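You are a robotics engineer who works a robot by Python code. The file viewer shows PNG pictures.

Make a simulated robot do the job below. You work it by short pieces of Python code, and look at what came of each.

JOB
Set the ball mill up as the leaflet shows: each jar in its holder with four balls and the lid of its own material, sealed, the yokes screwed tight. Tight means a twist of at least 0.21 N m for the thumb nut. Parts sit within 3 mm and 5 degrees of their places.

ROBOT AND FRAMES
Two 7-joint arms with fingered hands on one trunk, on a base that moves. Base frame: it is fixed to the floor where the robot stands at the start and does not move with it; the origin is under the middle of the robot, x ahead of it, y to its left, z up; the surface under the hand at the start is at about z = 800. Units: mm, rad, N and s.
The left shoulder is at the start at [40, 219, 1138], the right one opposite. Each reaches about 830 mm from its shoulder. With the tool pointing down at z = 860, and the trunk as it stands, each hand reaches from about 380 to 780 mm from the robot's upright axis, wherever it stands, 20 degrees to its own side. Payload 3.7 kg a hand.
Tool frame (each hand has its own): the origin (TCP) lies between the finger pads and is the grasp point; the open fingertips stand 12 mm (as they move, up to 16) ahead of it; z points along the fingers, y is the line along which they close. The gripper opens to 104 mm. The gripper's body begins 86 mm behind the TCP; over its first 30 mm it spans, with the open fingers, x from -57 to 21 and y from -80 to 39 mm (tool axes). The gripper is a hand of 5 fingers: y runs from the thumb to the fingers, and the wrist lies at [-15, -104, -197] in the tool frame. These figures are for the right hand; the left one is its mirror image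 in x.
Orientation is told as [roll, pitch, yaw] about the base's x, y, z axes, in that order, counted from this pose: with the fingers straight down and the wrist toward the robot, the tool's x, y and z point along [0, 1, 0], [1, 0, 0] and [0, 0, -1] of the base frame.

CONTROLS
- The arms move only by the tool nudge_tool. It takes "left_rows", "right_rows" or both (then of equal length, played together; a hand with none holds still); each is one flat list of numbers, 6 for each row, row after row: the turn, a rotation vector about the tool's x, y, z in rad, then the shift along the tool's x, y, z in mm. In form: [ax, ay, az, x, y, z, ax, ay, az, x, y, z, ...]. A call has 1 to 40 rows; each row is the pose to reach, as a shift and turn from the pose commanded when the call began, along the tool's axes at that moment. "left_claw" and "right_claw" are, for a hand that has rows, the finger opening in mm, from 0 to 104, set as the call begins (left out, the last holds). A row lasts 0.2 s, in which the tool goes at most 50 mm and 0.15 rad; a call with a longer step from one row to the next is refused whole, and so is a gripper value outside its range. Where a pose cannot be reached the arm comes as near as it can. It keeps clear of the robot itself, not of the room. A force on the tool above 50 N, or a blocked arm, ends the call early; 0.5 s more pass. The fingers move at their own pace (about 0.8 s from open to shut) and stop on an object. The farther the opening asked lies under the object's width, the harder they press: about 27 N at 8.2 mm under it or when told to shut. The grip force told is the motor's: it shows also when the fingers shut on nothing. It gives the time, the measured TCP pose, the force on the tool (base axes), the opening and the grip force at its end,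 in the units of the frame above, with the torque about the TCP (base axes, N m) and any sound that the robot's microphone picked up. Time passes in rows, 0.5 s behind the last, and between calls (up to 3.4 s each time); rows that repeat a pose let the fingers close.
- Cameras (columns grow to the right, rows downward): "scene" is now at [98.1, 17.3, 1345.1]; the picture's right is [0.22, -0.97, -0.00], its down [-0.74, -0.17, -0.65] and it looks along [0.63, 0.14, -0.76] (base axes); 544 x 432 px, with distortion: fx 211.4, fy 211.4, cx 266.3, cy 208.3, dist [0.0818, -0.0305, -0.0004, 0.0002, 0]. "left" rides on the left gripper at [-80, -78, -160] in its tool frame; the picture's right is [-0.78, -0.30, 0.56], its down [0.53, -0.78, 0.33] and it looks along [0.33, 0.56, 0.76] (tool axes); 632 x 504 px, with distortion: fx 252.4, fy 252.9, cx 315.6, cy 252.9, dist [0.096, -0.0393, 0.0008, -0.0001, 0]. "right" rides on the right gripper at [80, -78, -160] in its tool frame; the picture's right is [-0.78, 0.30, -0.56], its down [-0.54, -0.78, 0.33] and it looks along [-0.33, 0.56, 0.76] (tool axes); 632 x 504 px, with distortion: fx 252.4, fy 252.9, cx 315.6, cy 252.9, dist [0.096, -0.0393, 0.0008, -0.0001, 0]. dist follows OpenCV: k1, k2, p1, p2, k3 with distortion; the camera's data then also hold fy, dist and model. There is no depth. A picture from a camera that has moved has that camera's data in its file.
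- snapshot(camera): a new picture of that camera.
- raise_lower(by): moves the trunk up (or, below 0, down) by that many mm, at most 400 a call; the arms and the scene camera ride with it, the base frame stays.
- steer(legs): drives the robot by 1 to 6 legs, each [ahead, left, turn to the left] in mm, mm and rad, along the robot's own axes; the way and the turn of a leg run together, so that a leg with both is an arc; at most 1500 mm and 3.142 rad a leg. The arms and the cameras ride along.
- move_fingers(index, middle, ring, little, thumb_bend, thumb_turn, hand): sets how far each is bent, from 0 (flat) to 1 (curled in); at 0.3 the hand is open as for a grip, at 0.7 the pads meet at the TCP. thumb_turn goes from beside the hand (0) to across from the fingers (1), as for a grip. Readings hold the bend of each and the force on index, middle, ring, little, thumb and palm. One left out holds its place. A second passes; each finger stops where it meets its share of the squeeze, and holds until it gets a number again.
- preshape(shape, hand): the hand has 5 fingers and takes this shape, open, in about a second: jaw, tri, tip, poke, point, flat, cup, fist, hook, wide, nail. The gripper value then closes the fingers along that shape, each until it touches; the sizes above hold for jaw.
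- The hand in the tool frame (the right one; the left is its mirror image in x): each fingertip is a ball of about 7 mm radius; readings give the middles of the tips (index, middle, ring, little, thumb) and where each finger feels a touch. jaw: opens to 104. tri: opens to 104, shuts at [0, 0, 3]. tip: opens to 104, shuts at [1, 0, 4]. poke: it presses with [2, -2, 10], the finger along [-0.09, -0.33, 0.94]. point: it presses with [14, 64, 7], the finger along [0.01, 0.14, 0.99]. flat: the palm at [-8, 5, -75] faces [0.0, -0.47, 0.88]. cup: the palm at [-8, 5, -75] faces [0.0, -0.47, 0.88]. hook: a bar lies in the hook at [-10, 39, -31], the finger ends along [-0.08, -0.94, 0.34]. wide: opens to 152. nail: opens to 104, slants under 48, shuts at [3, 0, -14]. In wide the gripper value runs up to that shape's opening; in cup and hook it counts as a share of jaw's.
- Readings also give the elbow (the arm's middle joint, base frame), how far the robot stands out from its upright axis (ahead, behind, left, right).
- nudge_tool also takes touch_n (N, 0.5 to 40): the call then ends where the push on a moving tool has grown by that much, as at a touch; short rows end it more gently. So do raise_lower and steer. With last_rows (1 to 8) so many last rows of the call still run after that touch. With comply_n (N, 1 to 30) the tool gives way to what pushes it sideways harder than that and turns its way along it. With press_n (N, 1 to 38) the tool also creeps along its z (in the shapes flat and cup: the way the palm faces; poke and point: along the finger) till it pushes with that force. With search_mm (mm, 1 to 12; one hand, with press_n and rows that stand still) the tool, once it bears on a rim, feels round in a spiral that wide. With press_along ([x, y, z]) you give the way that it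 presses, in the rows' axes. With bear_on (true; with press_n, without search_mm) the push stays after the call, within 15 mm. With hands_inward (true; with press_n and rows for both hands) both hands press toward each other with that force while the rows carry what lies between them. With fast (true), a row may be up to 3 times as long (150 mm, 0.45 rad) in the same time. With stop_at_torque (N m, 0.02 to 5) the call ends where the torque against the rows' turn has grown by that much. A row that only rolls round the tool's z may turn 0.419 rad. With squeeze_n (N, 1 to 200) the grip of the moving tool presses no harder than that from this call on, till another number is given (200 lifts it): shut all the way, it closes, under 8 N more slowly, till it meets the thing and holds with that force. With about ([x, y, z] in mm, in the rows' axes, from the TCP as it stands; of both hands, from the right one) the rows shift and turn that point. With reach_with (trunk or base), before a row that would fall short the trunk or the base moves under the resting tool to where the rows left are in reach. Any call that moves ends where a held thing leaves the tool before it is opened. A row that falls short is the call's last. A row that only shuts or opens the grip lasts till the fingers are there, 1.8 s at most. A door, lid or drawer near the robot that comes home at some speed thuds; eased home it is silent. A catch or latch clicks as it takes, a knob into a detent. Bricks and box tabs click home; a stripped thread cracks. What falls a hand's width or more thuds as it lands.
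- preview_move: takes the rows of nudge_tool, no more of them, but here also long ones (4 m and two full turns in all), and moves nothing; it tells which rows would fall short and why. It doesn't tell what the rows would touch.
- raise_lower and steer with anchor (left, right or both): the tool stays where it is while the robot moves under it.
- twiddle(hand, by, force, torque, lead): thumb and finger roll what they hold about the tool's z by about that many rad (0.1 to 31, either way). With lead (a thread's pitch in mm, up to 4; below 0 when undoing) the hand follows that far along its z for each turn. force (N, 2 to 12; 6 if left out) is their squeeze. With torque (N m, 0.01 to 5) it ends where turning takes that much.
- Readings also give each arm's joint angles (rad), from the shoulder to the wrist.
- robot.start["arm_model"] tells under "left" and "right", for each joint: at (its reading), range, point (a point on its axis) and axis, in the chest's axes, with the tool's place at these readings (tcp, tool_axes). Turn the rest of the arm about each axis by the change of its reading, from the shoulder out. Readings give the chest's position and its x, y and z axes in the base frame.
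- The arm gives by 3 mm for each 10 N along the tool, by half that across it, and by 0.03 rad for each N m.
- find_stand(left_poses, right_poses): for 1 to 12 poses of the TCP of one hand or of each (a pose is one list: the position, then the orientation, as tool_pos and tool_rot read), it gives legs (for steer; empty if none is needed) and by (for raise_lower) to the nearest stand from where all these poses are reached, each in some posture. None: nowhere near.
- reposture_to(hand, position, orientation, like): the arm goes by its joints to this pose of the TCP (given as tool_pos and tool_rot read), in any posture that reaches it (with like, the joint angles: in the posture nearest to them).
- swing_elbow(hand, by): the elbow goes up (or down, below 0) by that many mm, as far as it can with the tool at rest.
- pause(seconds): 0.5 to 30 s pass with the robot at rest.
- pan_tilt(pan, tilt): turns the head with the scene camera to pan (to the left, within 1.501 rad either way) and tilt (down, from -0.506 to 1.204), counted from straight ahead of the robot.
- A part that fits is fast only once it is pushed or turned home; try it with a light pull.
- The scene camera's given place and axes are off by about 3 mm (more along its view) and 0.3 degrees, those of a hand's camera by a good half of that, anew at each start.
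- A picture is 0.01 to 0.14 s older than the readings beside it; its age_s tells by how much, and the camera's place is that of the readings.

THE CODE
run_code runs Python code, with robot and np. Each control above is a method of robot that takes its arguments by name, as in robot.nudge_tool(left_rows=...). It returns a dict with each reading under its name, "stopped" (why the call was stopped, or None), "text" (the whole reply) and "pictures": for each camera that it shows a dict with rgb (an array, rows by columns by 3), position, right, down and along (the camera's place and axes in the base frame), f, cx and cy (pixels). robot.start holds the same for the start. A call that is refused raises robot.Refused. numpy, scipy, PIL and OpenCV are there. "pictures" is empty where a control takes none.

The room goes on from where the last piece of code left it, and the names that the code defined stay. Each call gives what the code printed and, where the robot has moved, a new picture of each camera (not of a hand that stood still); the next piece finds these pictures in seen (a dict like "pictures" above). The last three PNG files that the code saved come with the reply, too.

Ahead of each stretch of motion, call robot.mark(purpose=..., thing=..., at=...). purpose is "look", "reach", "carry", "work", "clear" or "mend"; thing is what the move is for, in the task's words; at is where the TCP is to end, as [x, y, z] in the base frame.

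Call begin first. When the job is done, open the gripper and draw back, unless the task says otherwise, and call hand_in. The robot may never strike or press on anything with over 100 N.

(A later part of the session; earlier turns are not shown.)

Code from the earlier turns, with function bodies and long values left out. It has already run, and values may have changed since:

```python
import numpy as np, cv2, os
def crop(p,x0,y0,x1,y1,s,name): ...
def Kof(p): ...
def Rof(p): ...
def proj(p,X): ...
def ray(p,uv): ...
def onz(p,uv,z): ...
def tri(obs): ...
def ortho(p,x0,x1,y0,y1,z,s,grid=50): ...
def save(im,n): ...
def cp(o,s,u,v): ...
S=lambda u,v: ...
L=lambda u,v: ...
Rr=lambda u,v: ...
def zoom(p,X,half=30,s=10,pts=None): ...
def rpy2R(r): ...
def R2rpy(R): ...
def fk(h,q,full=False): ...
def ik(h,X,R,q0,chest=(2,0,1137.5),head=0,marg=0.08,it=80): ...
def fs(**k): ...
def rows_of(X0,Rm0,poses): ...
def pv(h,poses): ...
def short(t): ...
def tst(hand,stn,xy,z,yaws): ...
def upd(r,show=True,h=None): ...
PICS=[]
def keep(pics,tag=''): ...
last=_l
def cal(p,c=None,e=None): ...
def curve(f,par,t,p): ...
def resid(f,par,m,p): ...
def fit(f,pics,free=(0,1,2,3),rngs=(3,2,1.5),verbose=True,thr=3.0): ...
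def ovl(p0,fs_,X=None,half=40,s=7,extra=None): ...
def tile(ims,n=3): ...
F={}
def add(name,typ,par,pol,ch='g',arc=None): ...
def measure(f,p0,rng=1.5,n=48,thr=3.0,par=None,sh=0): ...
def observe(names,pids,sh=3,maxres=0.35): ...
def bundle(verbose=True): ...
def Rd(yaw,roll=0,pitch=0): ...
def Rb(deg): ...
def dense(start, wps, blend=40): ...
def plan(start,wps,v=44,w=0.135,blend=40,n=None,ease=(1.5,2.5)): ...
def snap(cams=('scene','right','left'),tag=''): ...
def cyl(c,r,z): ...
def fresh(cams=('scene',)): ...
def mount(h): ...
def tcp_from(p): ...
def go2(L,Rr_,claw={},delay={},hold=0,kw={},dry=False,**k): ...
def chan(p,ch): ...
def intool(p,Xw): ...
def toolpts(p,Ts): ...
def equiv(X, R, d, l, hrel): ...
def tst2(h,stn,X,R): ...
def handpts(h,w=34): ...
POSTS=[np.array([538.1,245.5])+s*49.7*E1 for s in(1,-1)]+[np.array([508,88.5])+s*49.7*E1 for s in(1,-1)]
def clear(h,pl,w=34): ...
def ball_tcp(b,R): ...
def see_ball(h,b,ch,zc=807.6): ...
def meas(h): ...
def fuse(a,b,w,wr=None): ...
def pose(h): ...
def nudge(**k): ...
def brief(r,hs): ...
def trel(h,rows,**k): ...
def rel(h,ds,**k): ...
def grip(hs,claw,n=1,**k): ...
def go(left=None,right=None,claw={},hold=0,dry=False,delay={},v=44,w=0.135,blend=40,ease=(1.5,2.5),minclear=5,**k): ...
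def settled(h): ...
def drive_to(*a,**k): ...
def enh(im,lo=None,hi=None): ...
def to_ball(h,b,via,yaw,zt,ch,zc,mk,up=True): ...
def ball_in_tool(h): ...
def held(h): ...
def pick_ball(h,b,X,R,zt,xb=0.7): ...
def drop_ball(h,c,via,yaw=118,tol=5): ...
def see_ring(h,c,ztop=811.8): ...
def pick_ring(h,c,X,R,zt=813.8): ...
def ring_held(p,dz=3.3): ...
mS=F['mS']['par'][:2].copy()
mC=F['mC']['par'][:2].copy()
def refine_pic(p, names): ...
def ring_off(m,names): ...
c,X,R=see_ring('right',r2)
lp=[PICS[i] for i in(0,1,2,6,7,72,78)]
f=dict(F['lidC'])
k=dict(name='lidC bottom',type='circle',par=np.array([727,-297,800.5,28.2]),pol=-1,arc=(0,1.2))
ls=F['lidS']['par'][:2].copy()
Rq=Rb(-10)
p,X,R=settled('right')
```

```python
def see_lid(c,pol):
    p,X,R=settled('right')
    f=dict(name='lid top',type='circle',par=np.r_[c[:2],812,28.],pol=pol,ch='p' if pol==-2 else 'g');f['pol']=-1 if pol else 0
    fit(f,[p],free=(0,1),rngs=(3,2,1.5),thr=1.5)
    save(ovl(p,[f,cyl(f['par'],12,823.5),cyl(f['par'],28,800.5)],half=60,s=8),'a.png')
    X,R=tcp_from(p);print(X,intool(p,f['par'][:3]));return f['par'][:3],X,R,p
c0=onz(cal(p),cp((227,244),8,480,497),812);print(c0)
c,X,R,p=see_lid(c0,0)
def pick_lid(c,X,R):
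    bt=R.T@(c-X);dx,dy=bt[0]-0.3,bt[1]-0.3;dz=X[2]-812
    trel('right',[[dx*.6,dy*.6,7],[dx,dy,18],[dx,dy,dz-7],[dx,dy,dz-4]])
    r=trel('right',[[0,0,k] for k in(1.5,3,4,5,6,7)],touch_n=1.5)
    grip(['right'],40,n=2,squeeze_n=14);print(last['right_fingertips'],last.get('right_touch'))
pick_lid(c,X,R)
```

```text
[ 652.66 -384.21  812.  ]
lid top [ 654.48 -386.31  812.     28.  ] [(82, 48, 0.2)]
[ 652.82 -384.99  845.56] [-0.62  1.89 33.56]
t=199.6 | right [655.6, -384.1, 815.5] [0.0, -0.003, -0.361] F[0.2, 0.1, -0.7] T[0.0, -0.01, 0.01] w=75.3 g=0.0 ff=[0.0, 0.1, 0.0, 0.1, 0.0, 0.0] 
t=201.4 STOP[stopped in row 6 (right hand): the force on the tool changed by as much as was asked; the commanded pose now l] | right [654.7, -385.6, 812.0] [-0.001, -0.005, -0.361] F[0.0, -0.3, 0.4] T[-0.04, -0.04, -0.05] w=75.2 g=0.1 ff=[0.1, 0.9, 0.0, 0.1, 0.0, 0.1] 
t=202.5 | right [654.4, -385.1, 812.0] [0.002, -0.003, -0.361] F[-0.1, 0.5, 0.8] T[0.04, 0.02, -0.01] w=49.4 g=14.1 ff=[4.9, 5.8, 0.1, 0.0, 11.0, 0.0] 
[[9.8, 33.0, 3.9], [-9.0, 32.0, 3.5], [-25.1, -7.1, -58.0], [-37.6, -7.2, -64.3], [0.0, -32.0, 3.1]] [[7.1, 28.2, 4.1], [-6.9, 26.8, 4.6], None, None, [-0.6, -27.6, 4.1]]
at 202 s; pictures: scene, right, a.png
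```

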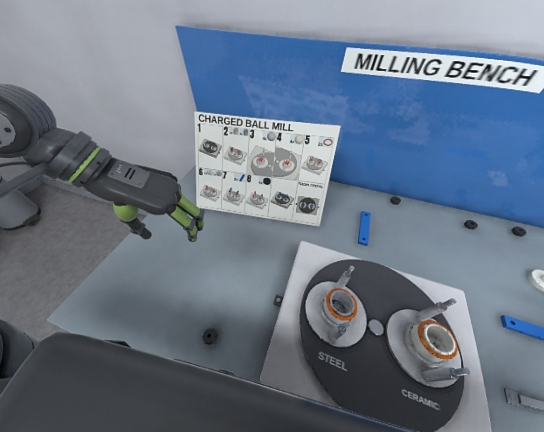

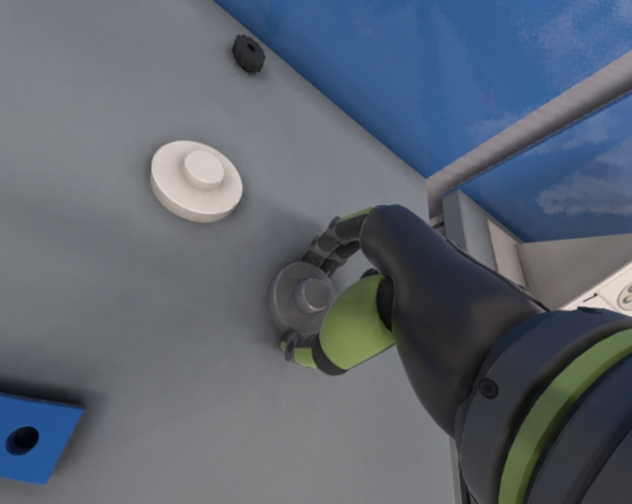

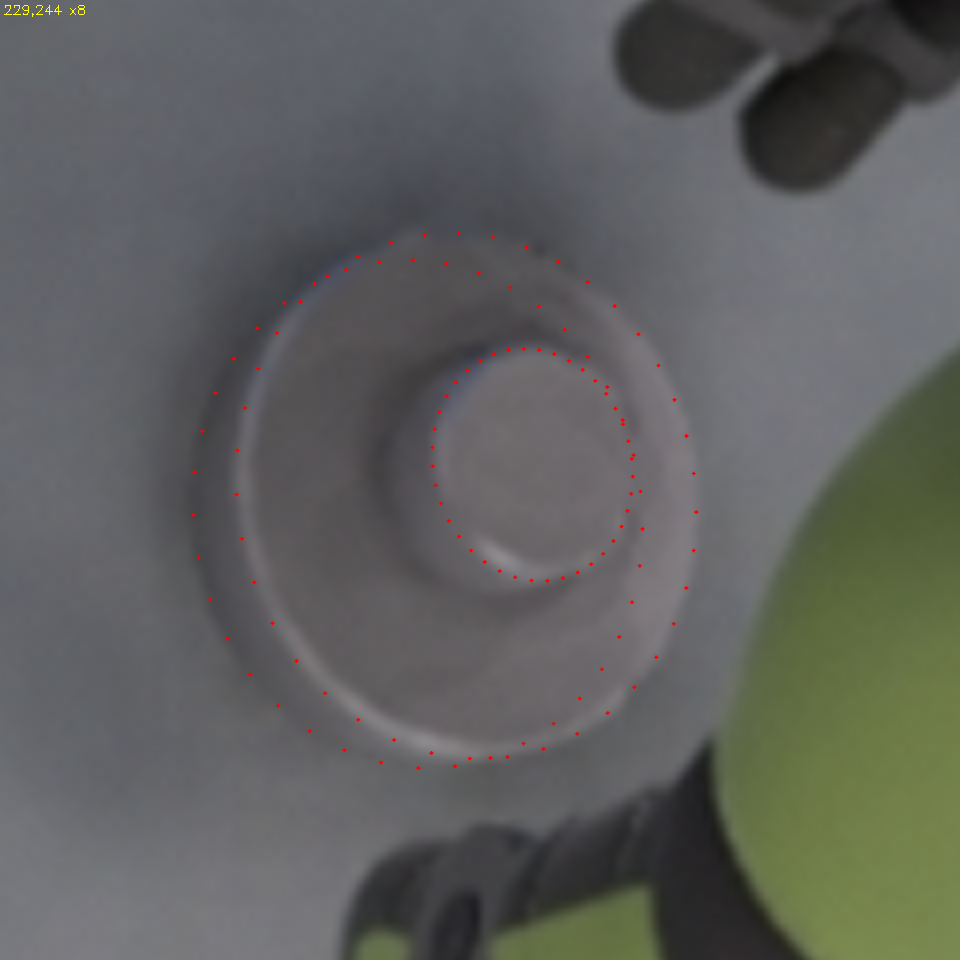

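```python
lidgrip=keep(seen,'lidS grip')['right']
robot.mark(purpose='carry',thing='steel lid',at=[*mS,936])
X,R=pose('right');Rq=Rb(128)
go(right=[([*X[:2],870],R,25),([590,-120,1012],Rb(70),70),([*mS,1012],Rq,35),([*mS,948],Rq)],hold=1,ease=(3,2.5))
def lid_off(m,names,pol=0):
    p,X,R=settled('right');refine_pic(p,names)
    X,R=tcp_from(p);Xc=X+(cal(p)['position']-cal(p,e=np.zeros(6))['position'])
    f=dict(name='lid top',type='circle',par=np.r_[Xc[:2],Xc[2],28.],pol=pol);fit(f,[p],free=(0,1),rngs=(3,2,1.5),thr=2)
    k=dict(name='knob',type='circle',par=np.r_[Xc[:2],Xc[2]+11.5,12.],pol=pol);fit(k,[p],free=(0,1),rngs=(3,2,1.5),thr=2)
    rg=dict(name='ring',type='circle',par=np.r_[m,923,29.2],pol=-1,ch='o',arc=(0,1.0));fit(rg,[p],free=(0,1),thr=10)
    save(ovl(p,[f,k,cyl(f['par'],28,Xc[2]-11.7),rg],half=55,s=8),'a.png')
    print('tcp',Xc,'off',m-f['par'][:2],m-k['par'][:2]);return f,k
f,k=lid_off(mS,['plS','hub'])
```

```text
rows 24 {'right': {'leaf': (287, 23, 11), 'wall': (209, 1, 2), 'post': (19, 23, 0), 'mill': (59, 23, 0), 'wrist': (286, 568)}} 
t=208.5 | right [540.4, 243.5, 950.0] [0.005, -0.002, 2.046] F[0.6, 0.5, -2.6] T[0.01, -0.01, -0.01] w=47.1 g=13.8 ff=[6.9, 7.1, 0.0, 0.1, 13.2, 0.0] 
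lid top [540.31 242.55 948.48  28.  ] [(86, 35, 0.22)]
knob [539.98 243.14 959.98  12.  ] [(86, 39, 0.3)]
ring [538.92 244.02 923.    29.2 ] [(86, 44, 0.1)]
tcp [540.51 243.65 948.48] off [-1.22  2.3 ] [-0.89  1.7 ]
at 209 s; pictures: scene, right, a.png
```

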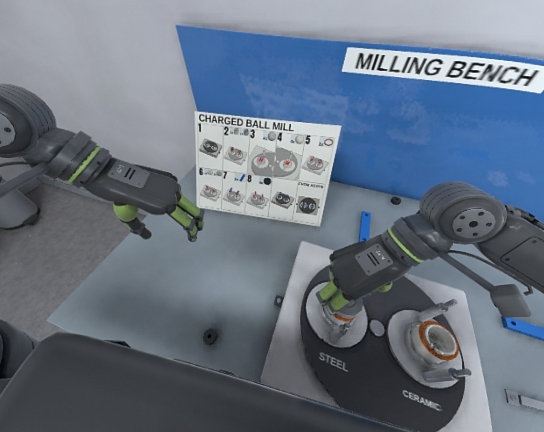

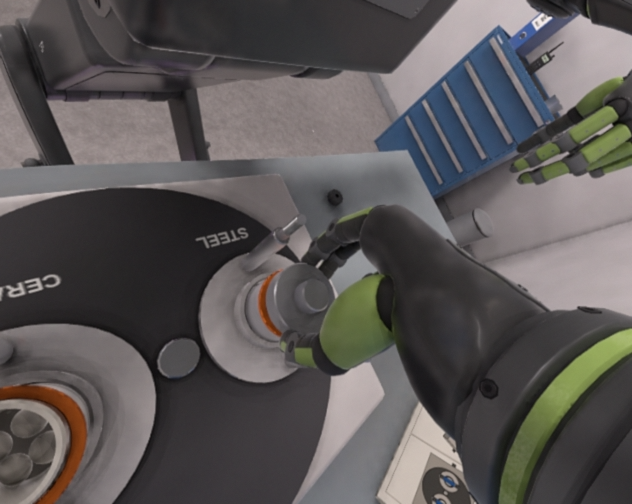

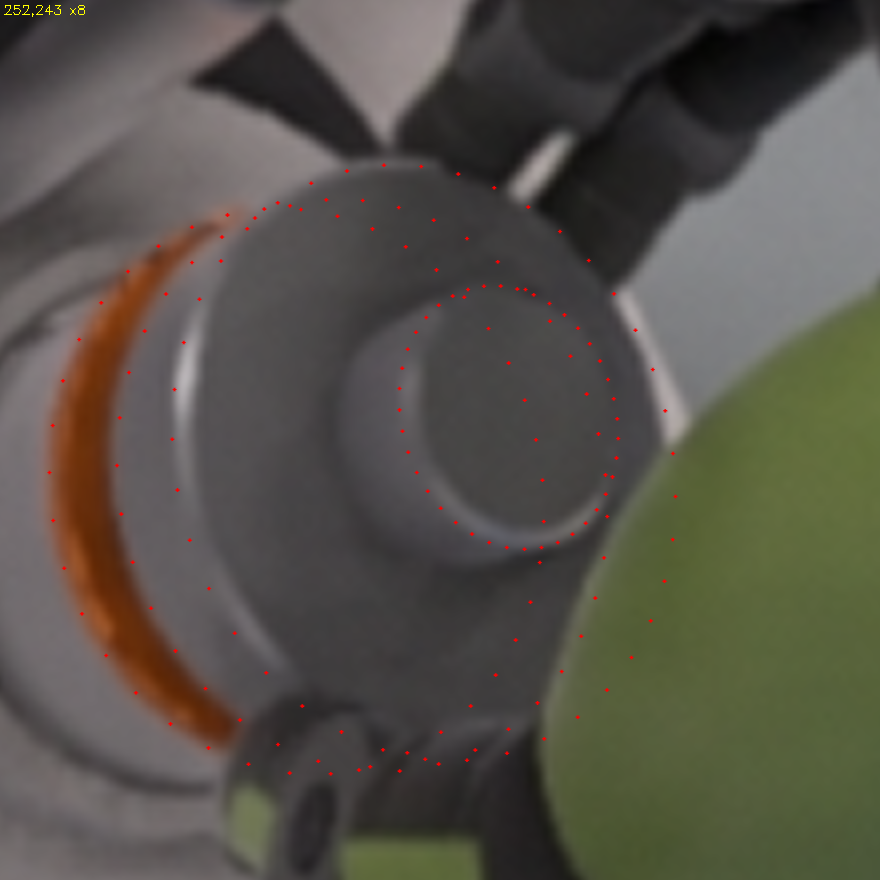

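```python
r=rel('right',[[-1,1.6,-1.5]]+[[-1,1.6,-k] for k in(3.5,5.5,7.5,9.5,11,12.5,14,15.5,17,18.5)],touch_n=9)
f,k=lid_off(mS,['plS','hub'])
K=snap(('left','scene'));save(tile([zoom(cal(K['left']),[*mS,930],30,14),zoom(cal(K['scene']),[*mS,930],30,14)],2),'b.png')
```

```text
t=211.0 STOP[stopped in row 10 (right hand): the force on the tool changed by as much as was asked; the commanded pose now ] | right [537.9, 245.9, 937.8] [0.005, -0.004, 2.046] F[1.8, -0.5, 1.3] T[0.06, 0.0, -0.01] w=48.1 g=14.3 ff=[6.1, 8.3, 0.1, 0.1, 13.8, 0.0] 
lid top [539.55 247.11 938.24  28.  ] [(87, 30, 0.38)]
knob [539.99 247.39 949.74  12.  ] [(87, 40, 0.6)]
ring [538.66 244.33 923.    29.2 ] [(87, 41, 0.1)]
tcp [539.21 247.04 938.24] off [-0.46 -2.26] [-0.9  -2.54]
pics {'left': 88, 'scene': 89}
at 212 s; pictures: scene, right, a.png, b.png
```

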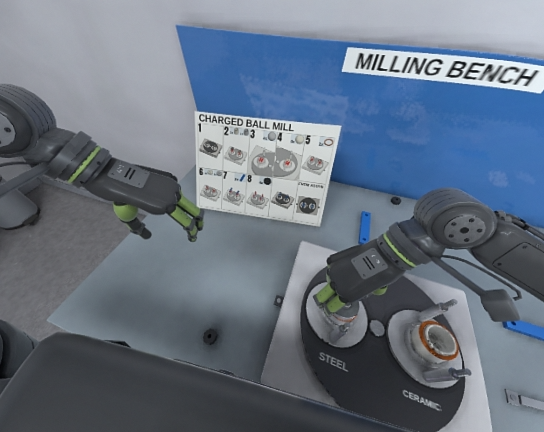

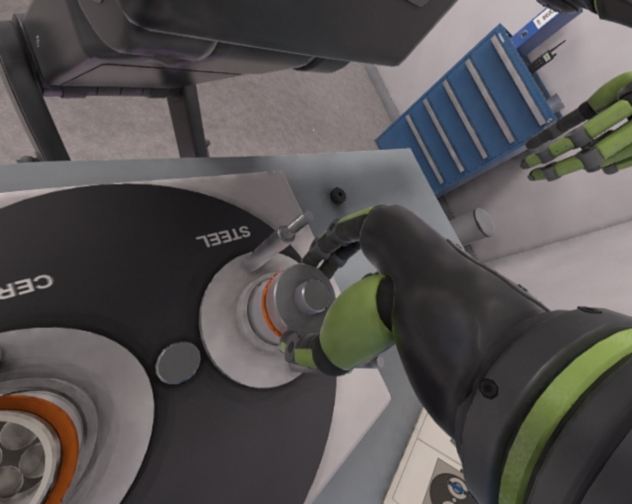

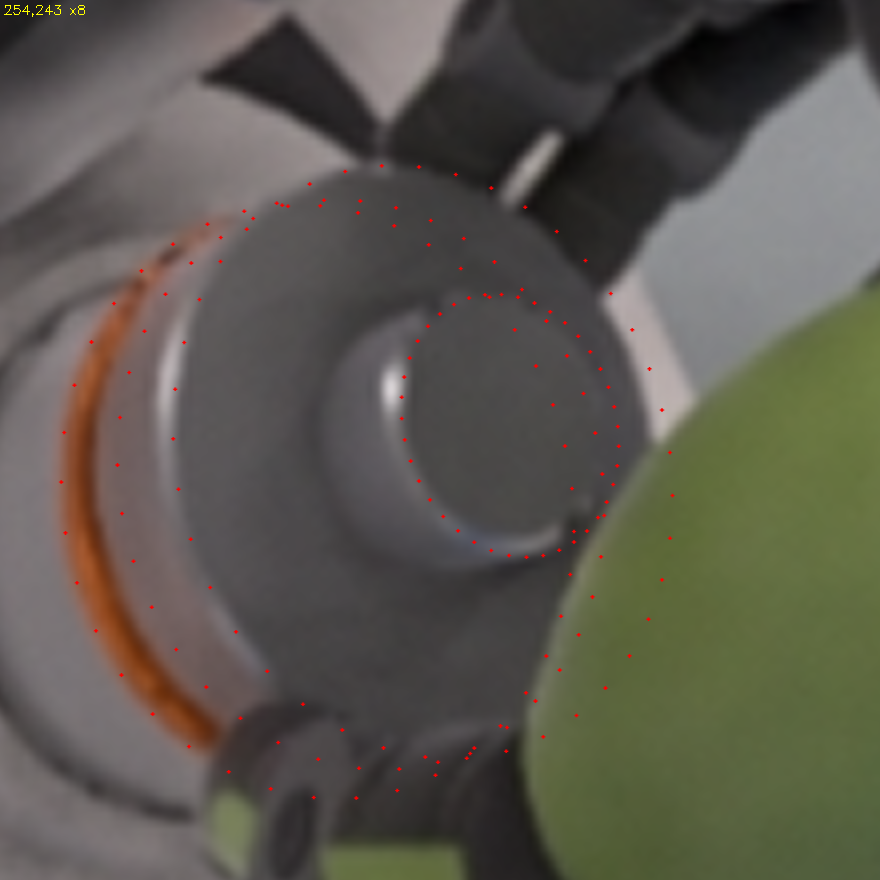

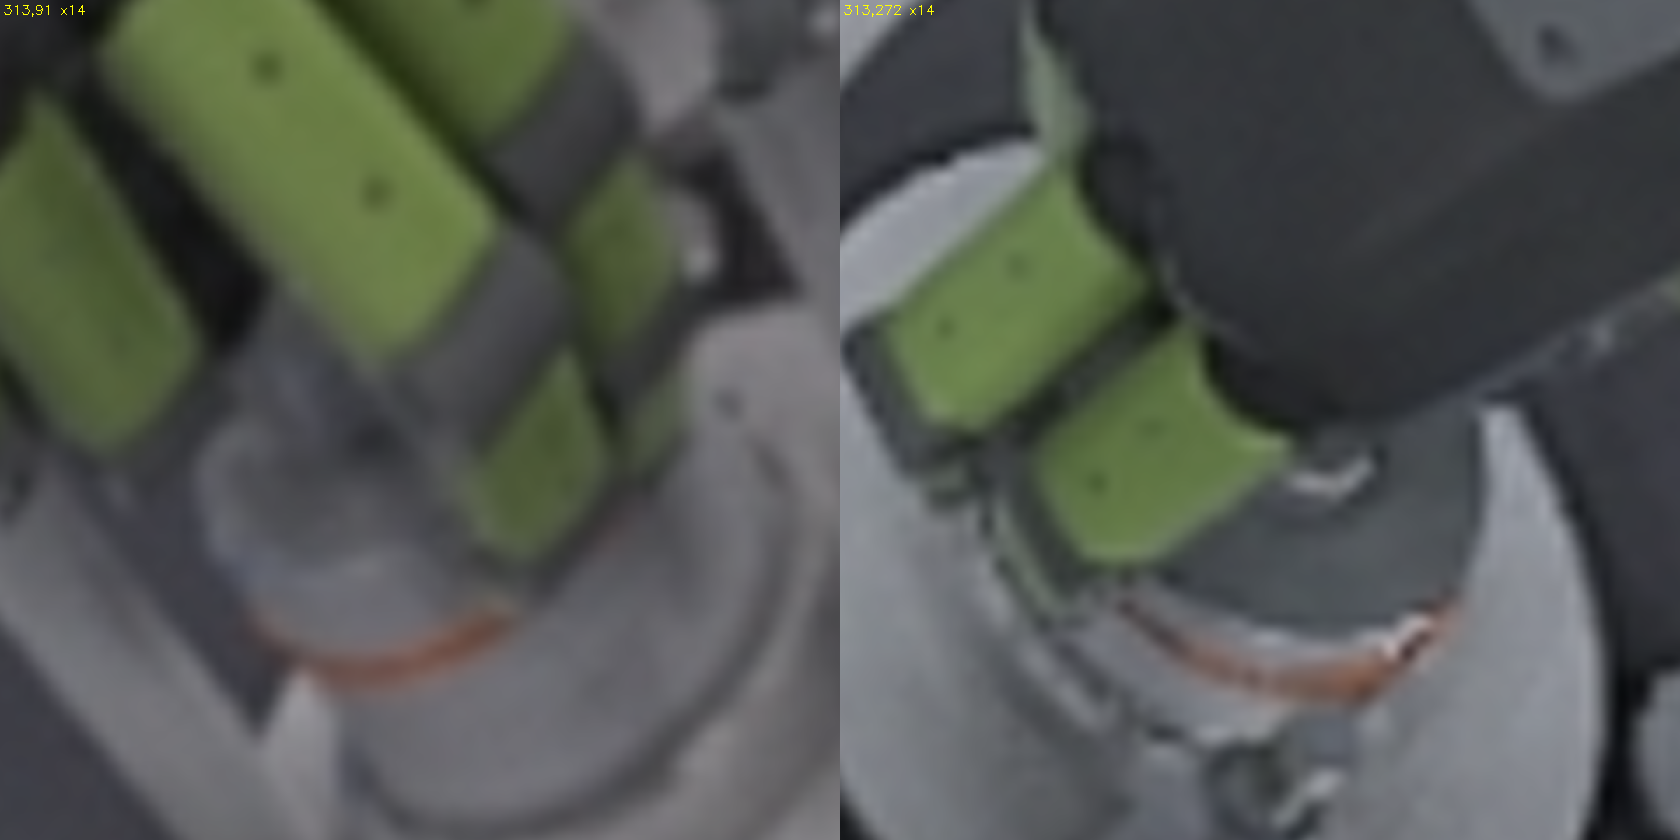

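```python
robot.mark(purpose='work',thing='steel lid',at=[*mS,936])
r=trel('right',[[0,0,0]]*5,press_n=12)
print(last['right_fingertips'],last.get('right_mean force'))
f,k=lid_off(mS,['plS','hub'])
```

```text
t=213.3 | right [539.4, 246.3, 939.1] [0.002, -0.004, 2.044] F[1.1, -0.1, 9.6] T[0.05, 0.0, -0.05] w=48.2 g=13.2 ff=[5.9, 9.0, 0.0, 0.0, 14.5, 0.0] 
[[7.5, 31.5, 3.6], [-9.1, 29.6, 3.4], [-24.5, -4.2, -65.0], [-37.3, -5.7, -71.3], [-0.2, -33.2, 2.5]] [0.74, -0.08, 7.3]
lid top [539.77 247.47 937.18  28.  ] [(90, 32, 0.5)]
knob [539.23 246.68 948.68  12.  ] [(90, 31, 0.27)]
ring [538.59 244.38 923.    29.2 ] [(90, 40, 0.1)]
tcp [538.52 246.92 937.18] off [-0.68 -2.62] [-0.14 -1.83]
at 213 s; pictures: scene, a.png
```

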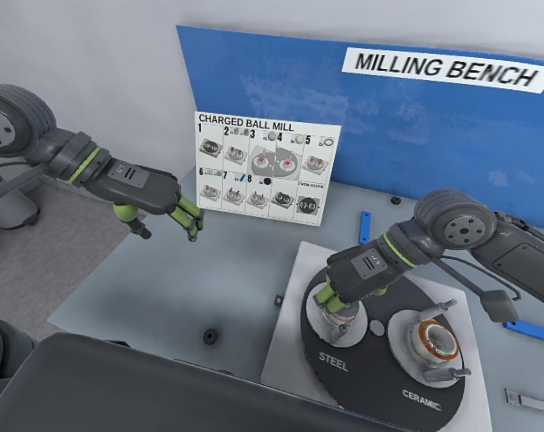

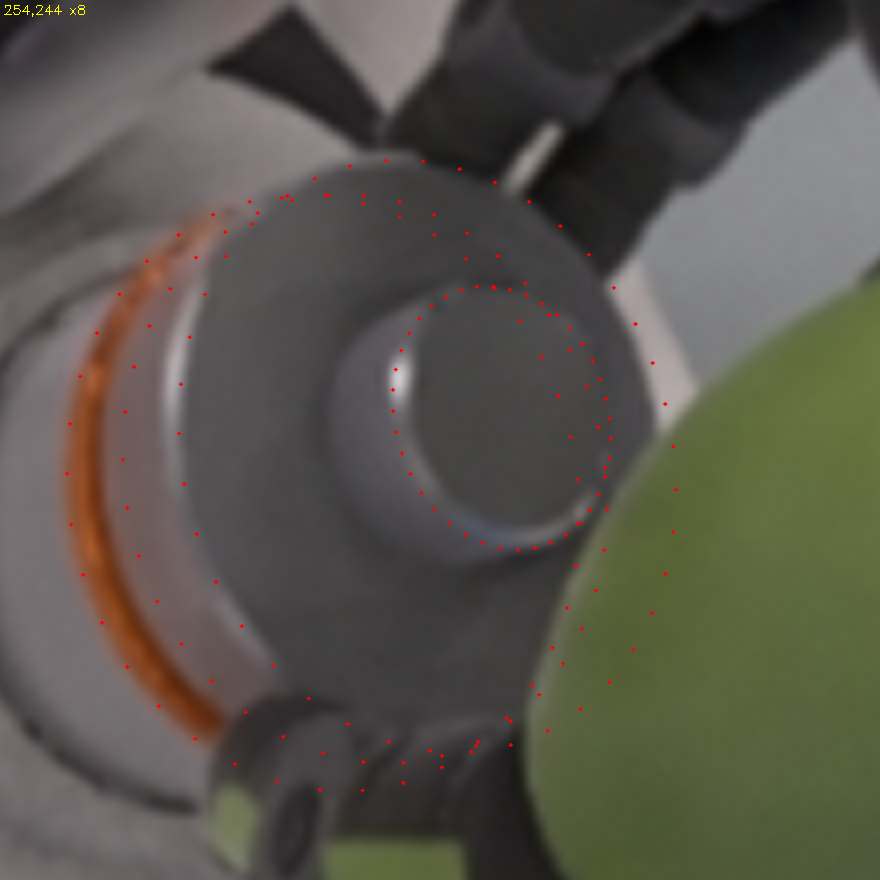

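```python
robot.mark(purpose='clear',thing='steel lid',at=[*mS,1012])
trel('right',[[0,0,-0.5],[0,0,-1],[0,0,-1]],right_claw=74)
X,R=pose('right');lc=np.array([726.6,-297.7]);Rq=Rb(-5)
robot.mark(purpose='reach',thing='ceramic lid',at=[*lc,812])
go(right=[([*X[:2],1012],R,25),([600,-60,1005],Rb(70),70),([*lc,900],Rq,35),([*lc,846],Rq)],hold=1)
c,X,R,p=see_lid(lc,-1)
K=snap(('left','scene'));save(tile([ovl(K[c_],[cyl(mS,28,936.7),cyl(mS,12,948.2)],X=[*mS,930],half=30,s=14) for c_ in('left','scene')],2),'b.png')
```

```text
t=216.4 | right [538.1, 245.2, 933.3] [0.002, -0.004, 2.044] F[0.4, 0.2, 0.0] T[0.0, 0.0, 0.0] w=75.5 g=0.1 ff=[0.0, 0.0, 0.0, 0.0, 0.0, 0.0] 
rows 22 {'right': {'leaf': (284, 0, 11), 'wall': (148, 21, 2), 'post': (21, 0, 0), 'mill': (59, 0, 11), 'wrist': (285, 532)}} 
t=222.0 | right [727.5, -298.1, 848.4] [-0.002, -0.002, -0.272] F[1.0, -0.5, 0.8] T[0.0, 0.02, -0.01] w=75.5 g=0.2 ff=[0.0, 0.1, 0.0, 0.0, 0.0, 0.0] 
lid top [ 727.72 -295.66  812.     28.  ] [(91, 48, 0.1)]
[ 728.72 -295.91  848.72] [ 0.01 -1.1  36.72]
pics {'left': 92, 'scene': 93}
at 222 s; pictures: scene, right, a.png, b.png
```

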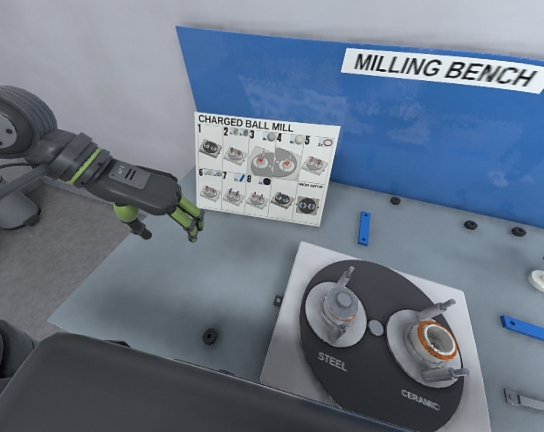

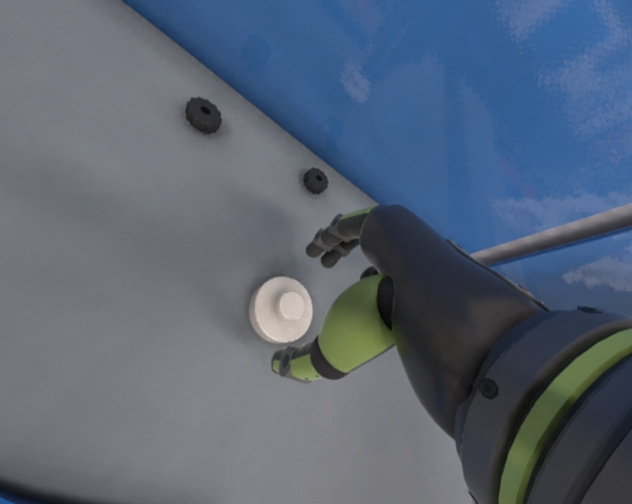

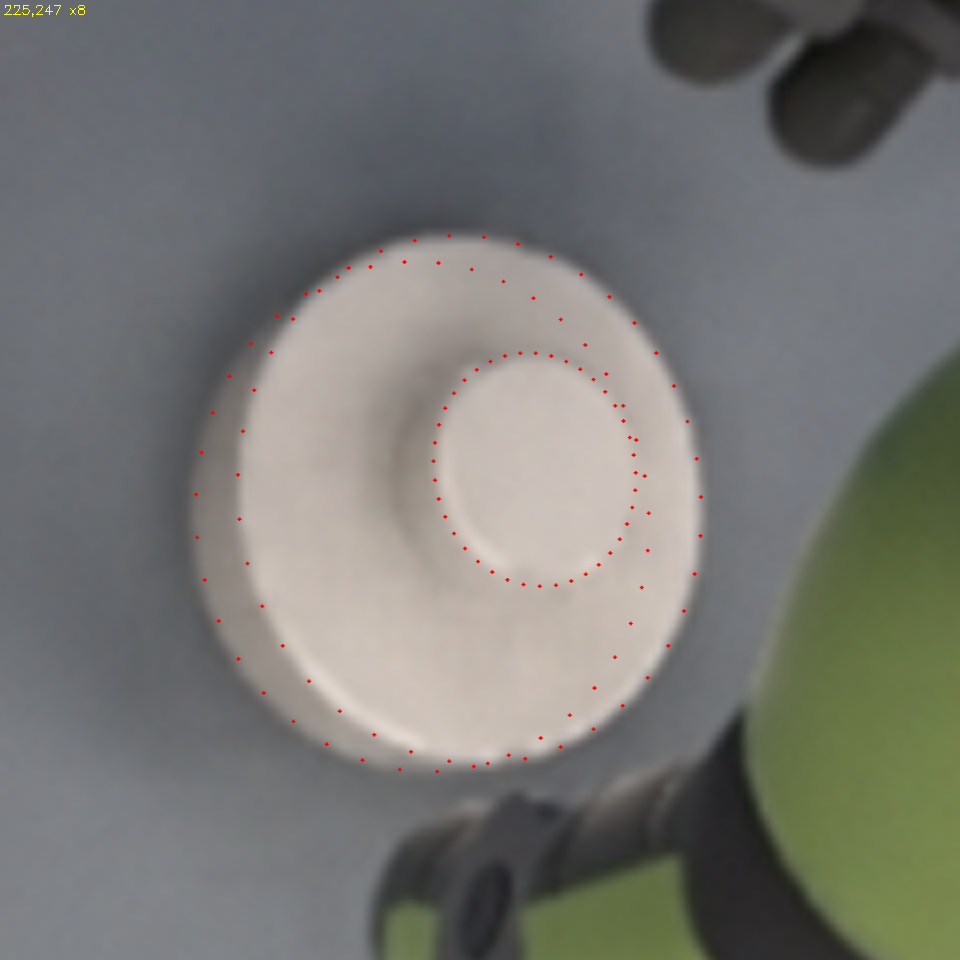

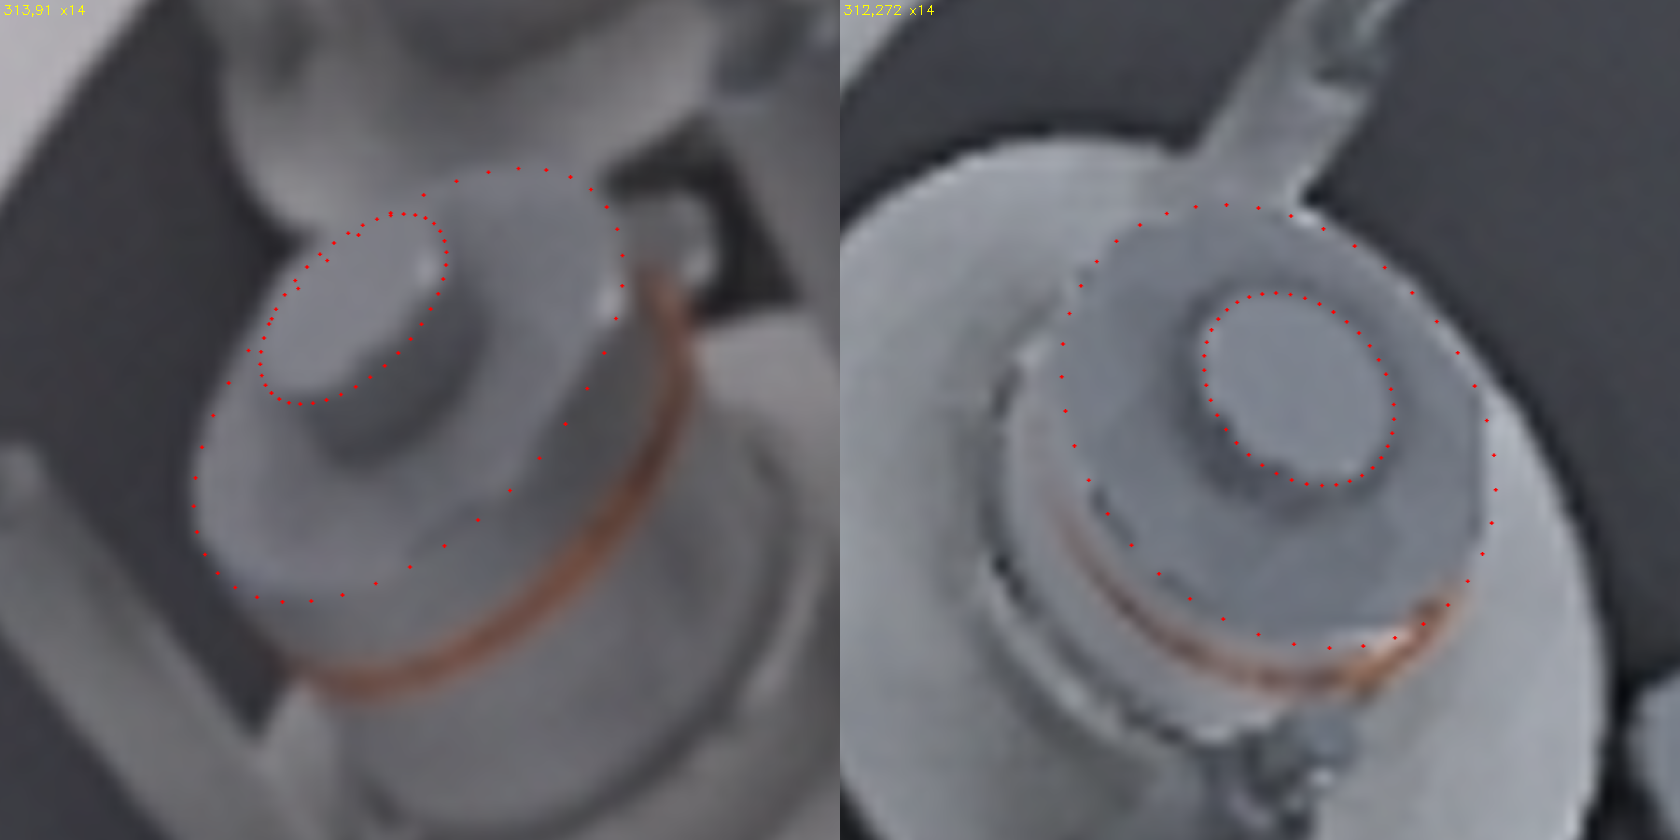

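```python
nutpic=p
pick_lid(c,X,R)
if not(46<last['right_width']<52 and min(last['right_finger forces'][:2])>1): raise RuntimeError('bad grip')
robot.mark(purpose='carry',thing='ceramic lid',at=[*mC,937])
X,R=pose('right');Rq=Rb(128)
go(right=[([*X[:2],870],R,25),([610,-90,1012],Rb(70),70),([*mC,1012],Rq,35),([*mC,948],Rq)],hold=1,ease=(3,2.5))
f,k=lid_off(mC,['plC','hub'],pol=-1)
```

```text
t=223.2 | right [727.3, -296.8, 815.1] [-0.001, -0.002, -0.272] F[0.4, -0.1, -0.1] T[-0.02, -0.02, 0.05] w=75.5 g=0.0 ff=[0.0, 0.0, 0.0, 0.0, 0.1, 0.1] 
t=224.7 STOP[stopped in row 5 (right hand): the force on the tool changed by as much as was asked; the commanded pose now l] | right [728.9, -296.2, 811.7] [-0.002, -0.003, -0.272] F[0.1, -0.1, 0.6] T[-0.01, -0.03, 0.0] w=75.4 g=0.1 ff=[0.1, 0.9, 0.0, 0.0, 0.1, 0.0] 
t=225.8 | right [727.6, -296.7, 812.5] [-0.002, -0.002, -0.272] F[0.1, 0.6, 0.4] T[-0.01, -0.04, 0.02] w=49.3 g=14.1 ff=[5.1, 5.9, 0.0, 0.0, 11.2, 0.0] 
[[9.0, 30.9, 4.5], [-9.0, 31.2, 3.9], [-26.0, -6.9, -57.6], [-35.7, -8.1, -63.6], [0.3, -33.4, 3.5]] [[7.2, 27.7, 4.0], [-7.1, 27.2, 5.4], None, None, [1.0, -29.1, 3.1]]
rows 23 {'right': {'leaf': (343, 22, 8), 'wall': (153, 1, 2), 'post': (19, 22, 0), 'mill': (59, 22, 0), 'wrist': (287, 537)}} 
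t=231.8 | right [507.8, 89.6, 947.9] [0.002, 0.001, 2.049] F[-0.7, -0.5, -0.9] T[0.03, 0.03, -0.02] w=47.0 g=13.4 ff=[7.2, 7.3, 0.0, 0.1, 13.8, 0.0] 
lid top [508.24  90.32 947.16  28.  ] [(94, 30, 0.3)]
knob [508.38  90.62 958.66  12.  ] [(94, 45, 0.39)]
ring [508.84  89.35 923.    29.2 ] [(94, 42, 0.02)]
tcp [507.34  90.43 947.16] off [ 0.44 -1.96] [ 0.31 -2.26]
at 232 s; pictures: scene, right, a.png
```

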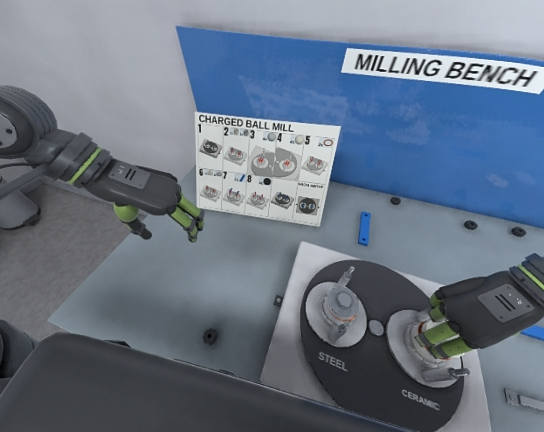

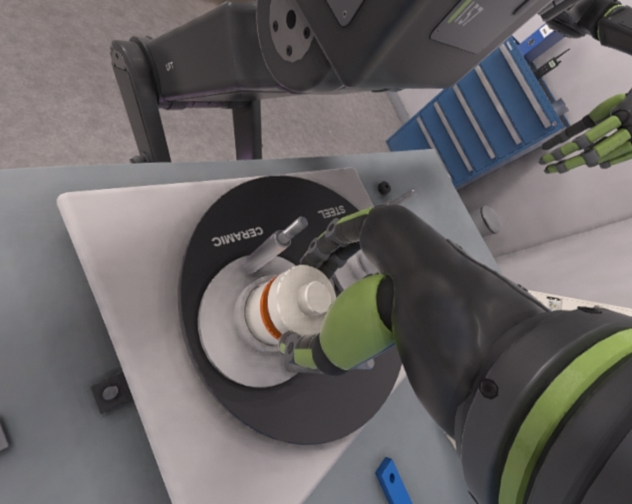

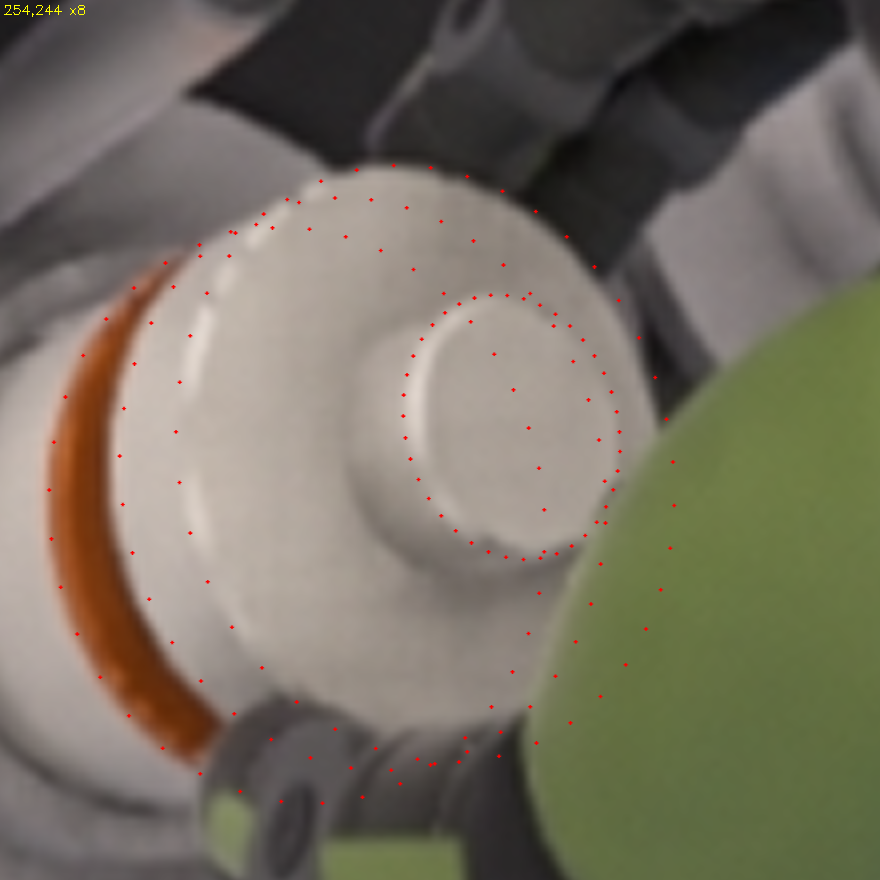

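```python
r=rel('right',[[0.3,-1,-1.5]]+[[0.3,-1,-k] for k in(3.5,5.5,7.5,9.5,11,12.5,14,15.5,17,18.5)],touch_n=10)
f,k=lid_off(mC,['plC','hub'],pol=-1)
```

```text
t=234.4 STOP[stopped in row 10 (right hand): the force on the tool changed by as much as was asked; the commanded pose now ] | right [507.1, 87.9, 936.3] [0.002, 0.0, 2.049] F[-1.0, 0.8, 2.0] T[0.07, 0.01, 0.01] w=48.1 g=13.7 ff=[7.7, 8.7, 0.0, 0.0, 13.6, 0.0] 
lid top [508.27  87.53 937.79  28.  ] [(95, 33, 0.18)]
knob [508.45  87.73 949.29  12.  ] [(95, 44, 0.19)]
ring [508.7   87.34 923.    29.2 ] [(95, 39, 0.1)]
tcp [507.48  88.36 937.79] off [0.42 0.83] [0.24 0.63]
at 234 s; pictures: scene, right, a.png
```

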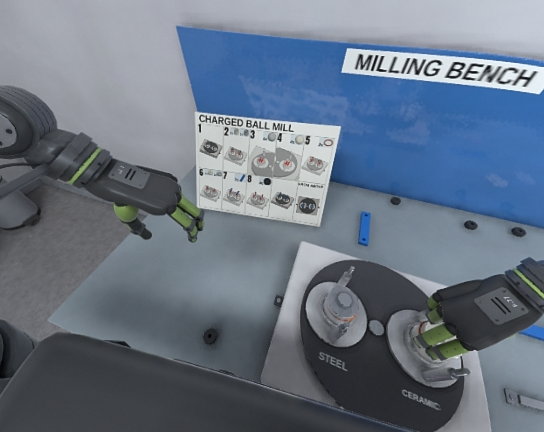

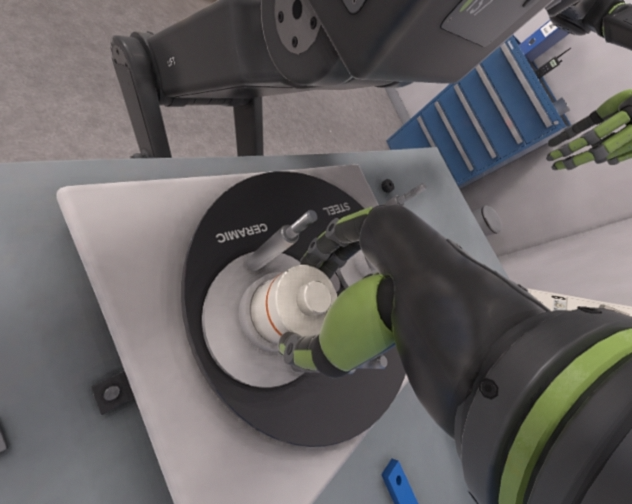

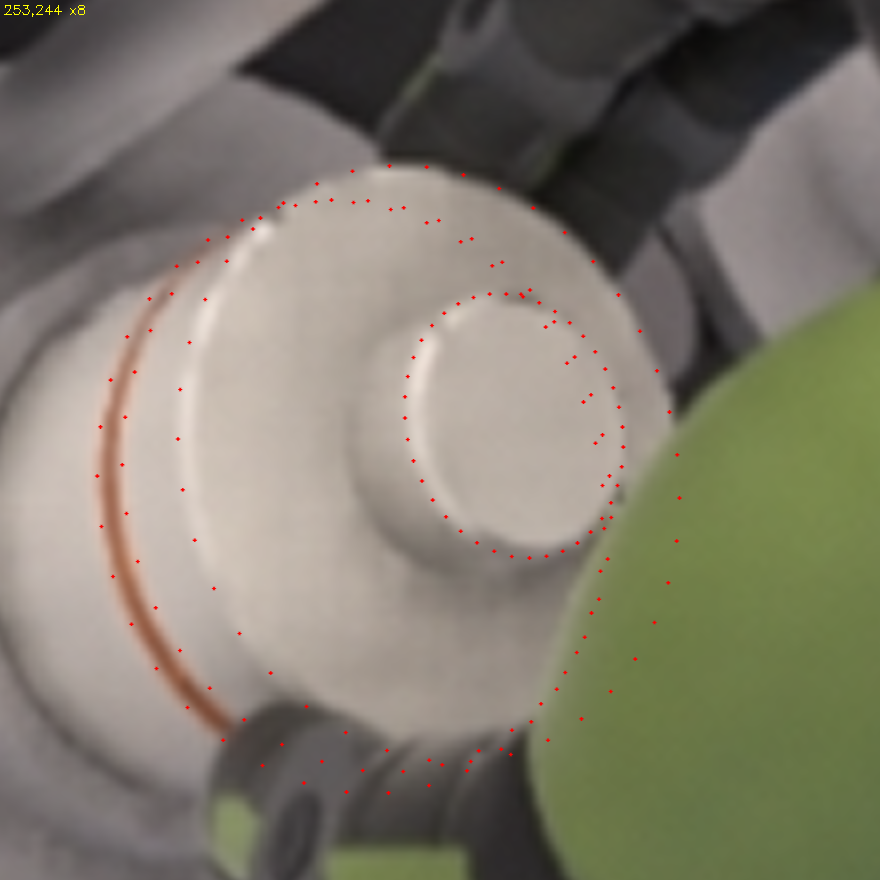

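```python
c=lambda i:cal(PICS[i])
N={'N1':[958.5,8.5],'N2':[884.5,-188],'N3':[877.5,-313],'N4':[464,512]}
print([(p['id'],p['cam'],p['tag']) for p in PICS[28:]])
save(tile([zoom(c(91),[*N['N2'],807],25,12),zoom(c(85),[*N['N3'],807],25,12),zoom(c(43),[*N['N1'],807],25,12),zoom(c(36),[*N['N4'],807],25,12),zoom(c(17),[*N['N4'],807],25,12),zoom(c(11),[*N['N1'],807],25,12)]),'a.png')
save(tile([zoom(c(95),[*POSTS[3],960],35,10),zoom(c(92),[*POSTS[1],960],35,10),zoom(c(92),[*POSTS[0],960],35,10),zoom(c(32),[778,134,810],50,7),zoom(c(85),[583,-258,810],50,7),zoom(c(61),[*POSTS[2],960],35,10)]),'b.png')
```

```text
[(28, 'right', 'jarC seated'), (29, 'left', 'jarC seated'), (30, 'right', 'settled'), (31, 'scene', 'S2 down'), (32, 'right', 'S2 down'), (33, 'left', 'S2 down'), (34, 'right', ''), (35, 'scene', ''), (36, 'left', ''), (37, 'right', 'settled'), (38, 'right', ''), (39, 'left', ''), (40, 'scene', 'stand2'), (41, 'right', 'stand2'), (42, 'left', 'stand2'), (43, 'right', 'settled'), (44, 'right', 'settled'), (45, 'right', 'settled'), (46, 'right', 'settled'), (47, 'scene', ''), (48, 'right', 'settled'), (49, 'right', ''), (50, 'right', ''), (51, 'right', ''), (52, 'left', ''), (53, 'scene', ''), (54, 'right', 'settled'), (55, 'scene', ''), (56, 'right', 'settled'), (57, 'right', ''), (58, 'scene', ''), (59, 'right', 'settled'), (60, 'right', 'settled'), (61, 'right', 'settled'), (62, 'right', 'settled'), (63, 'right', 'settled'), (64, 'right', 'settled'), (65, 'right', ''), (66, 'scene', ''), (67, 'right', 'settled'), (68, 'right', 'settled'), (69, 'right', ''), (70, 'scene', ''), (71, 'right', 'settled'), (72, 'right', ''), (73, 'right', 'settled'), (74, 'scene', ''), (75, 'left', ''), (76, 'right', 'settled'), (77, 'right', 'settled'), (78, 'right', 'settled'), (79, 'right',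 'settled'), (80, 'right', 'settled'), (81, 'right', 'settled'), (82, 'right', 'settled'), (83, 'scene', 'lidS grip'), (84, 'right', 'lidS grip'), (85, 'left', 'lidS grip'), (86, 'right', 'settled'), (87, 'right', 'settled'), (88, 'left', ''), (89, 'scene', ''), (90, 'right', 'settled'), (91, 'right', 'settled'), (92, 'left', ''), (93, 'scene', ''), (94, 'right', 'settled'), (95, 'right', 'settled')]
at 234 s; pictures: a.png
```

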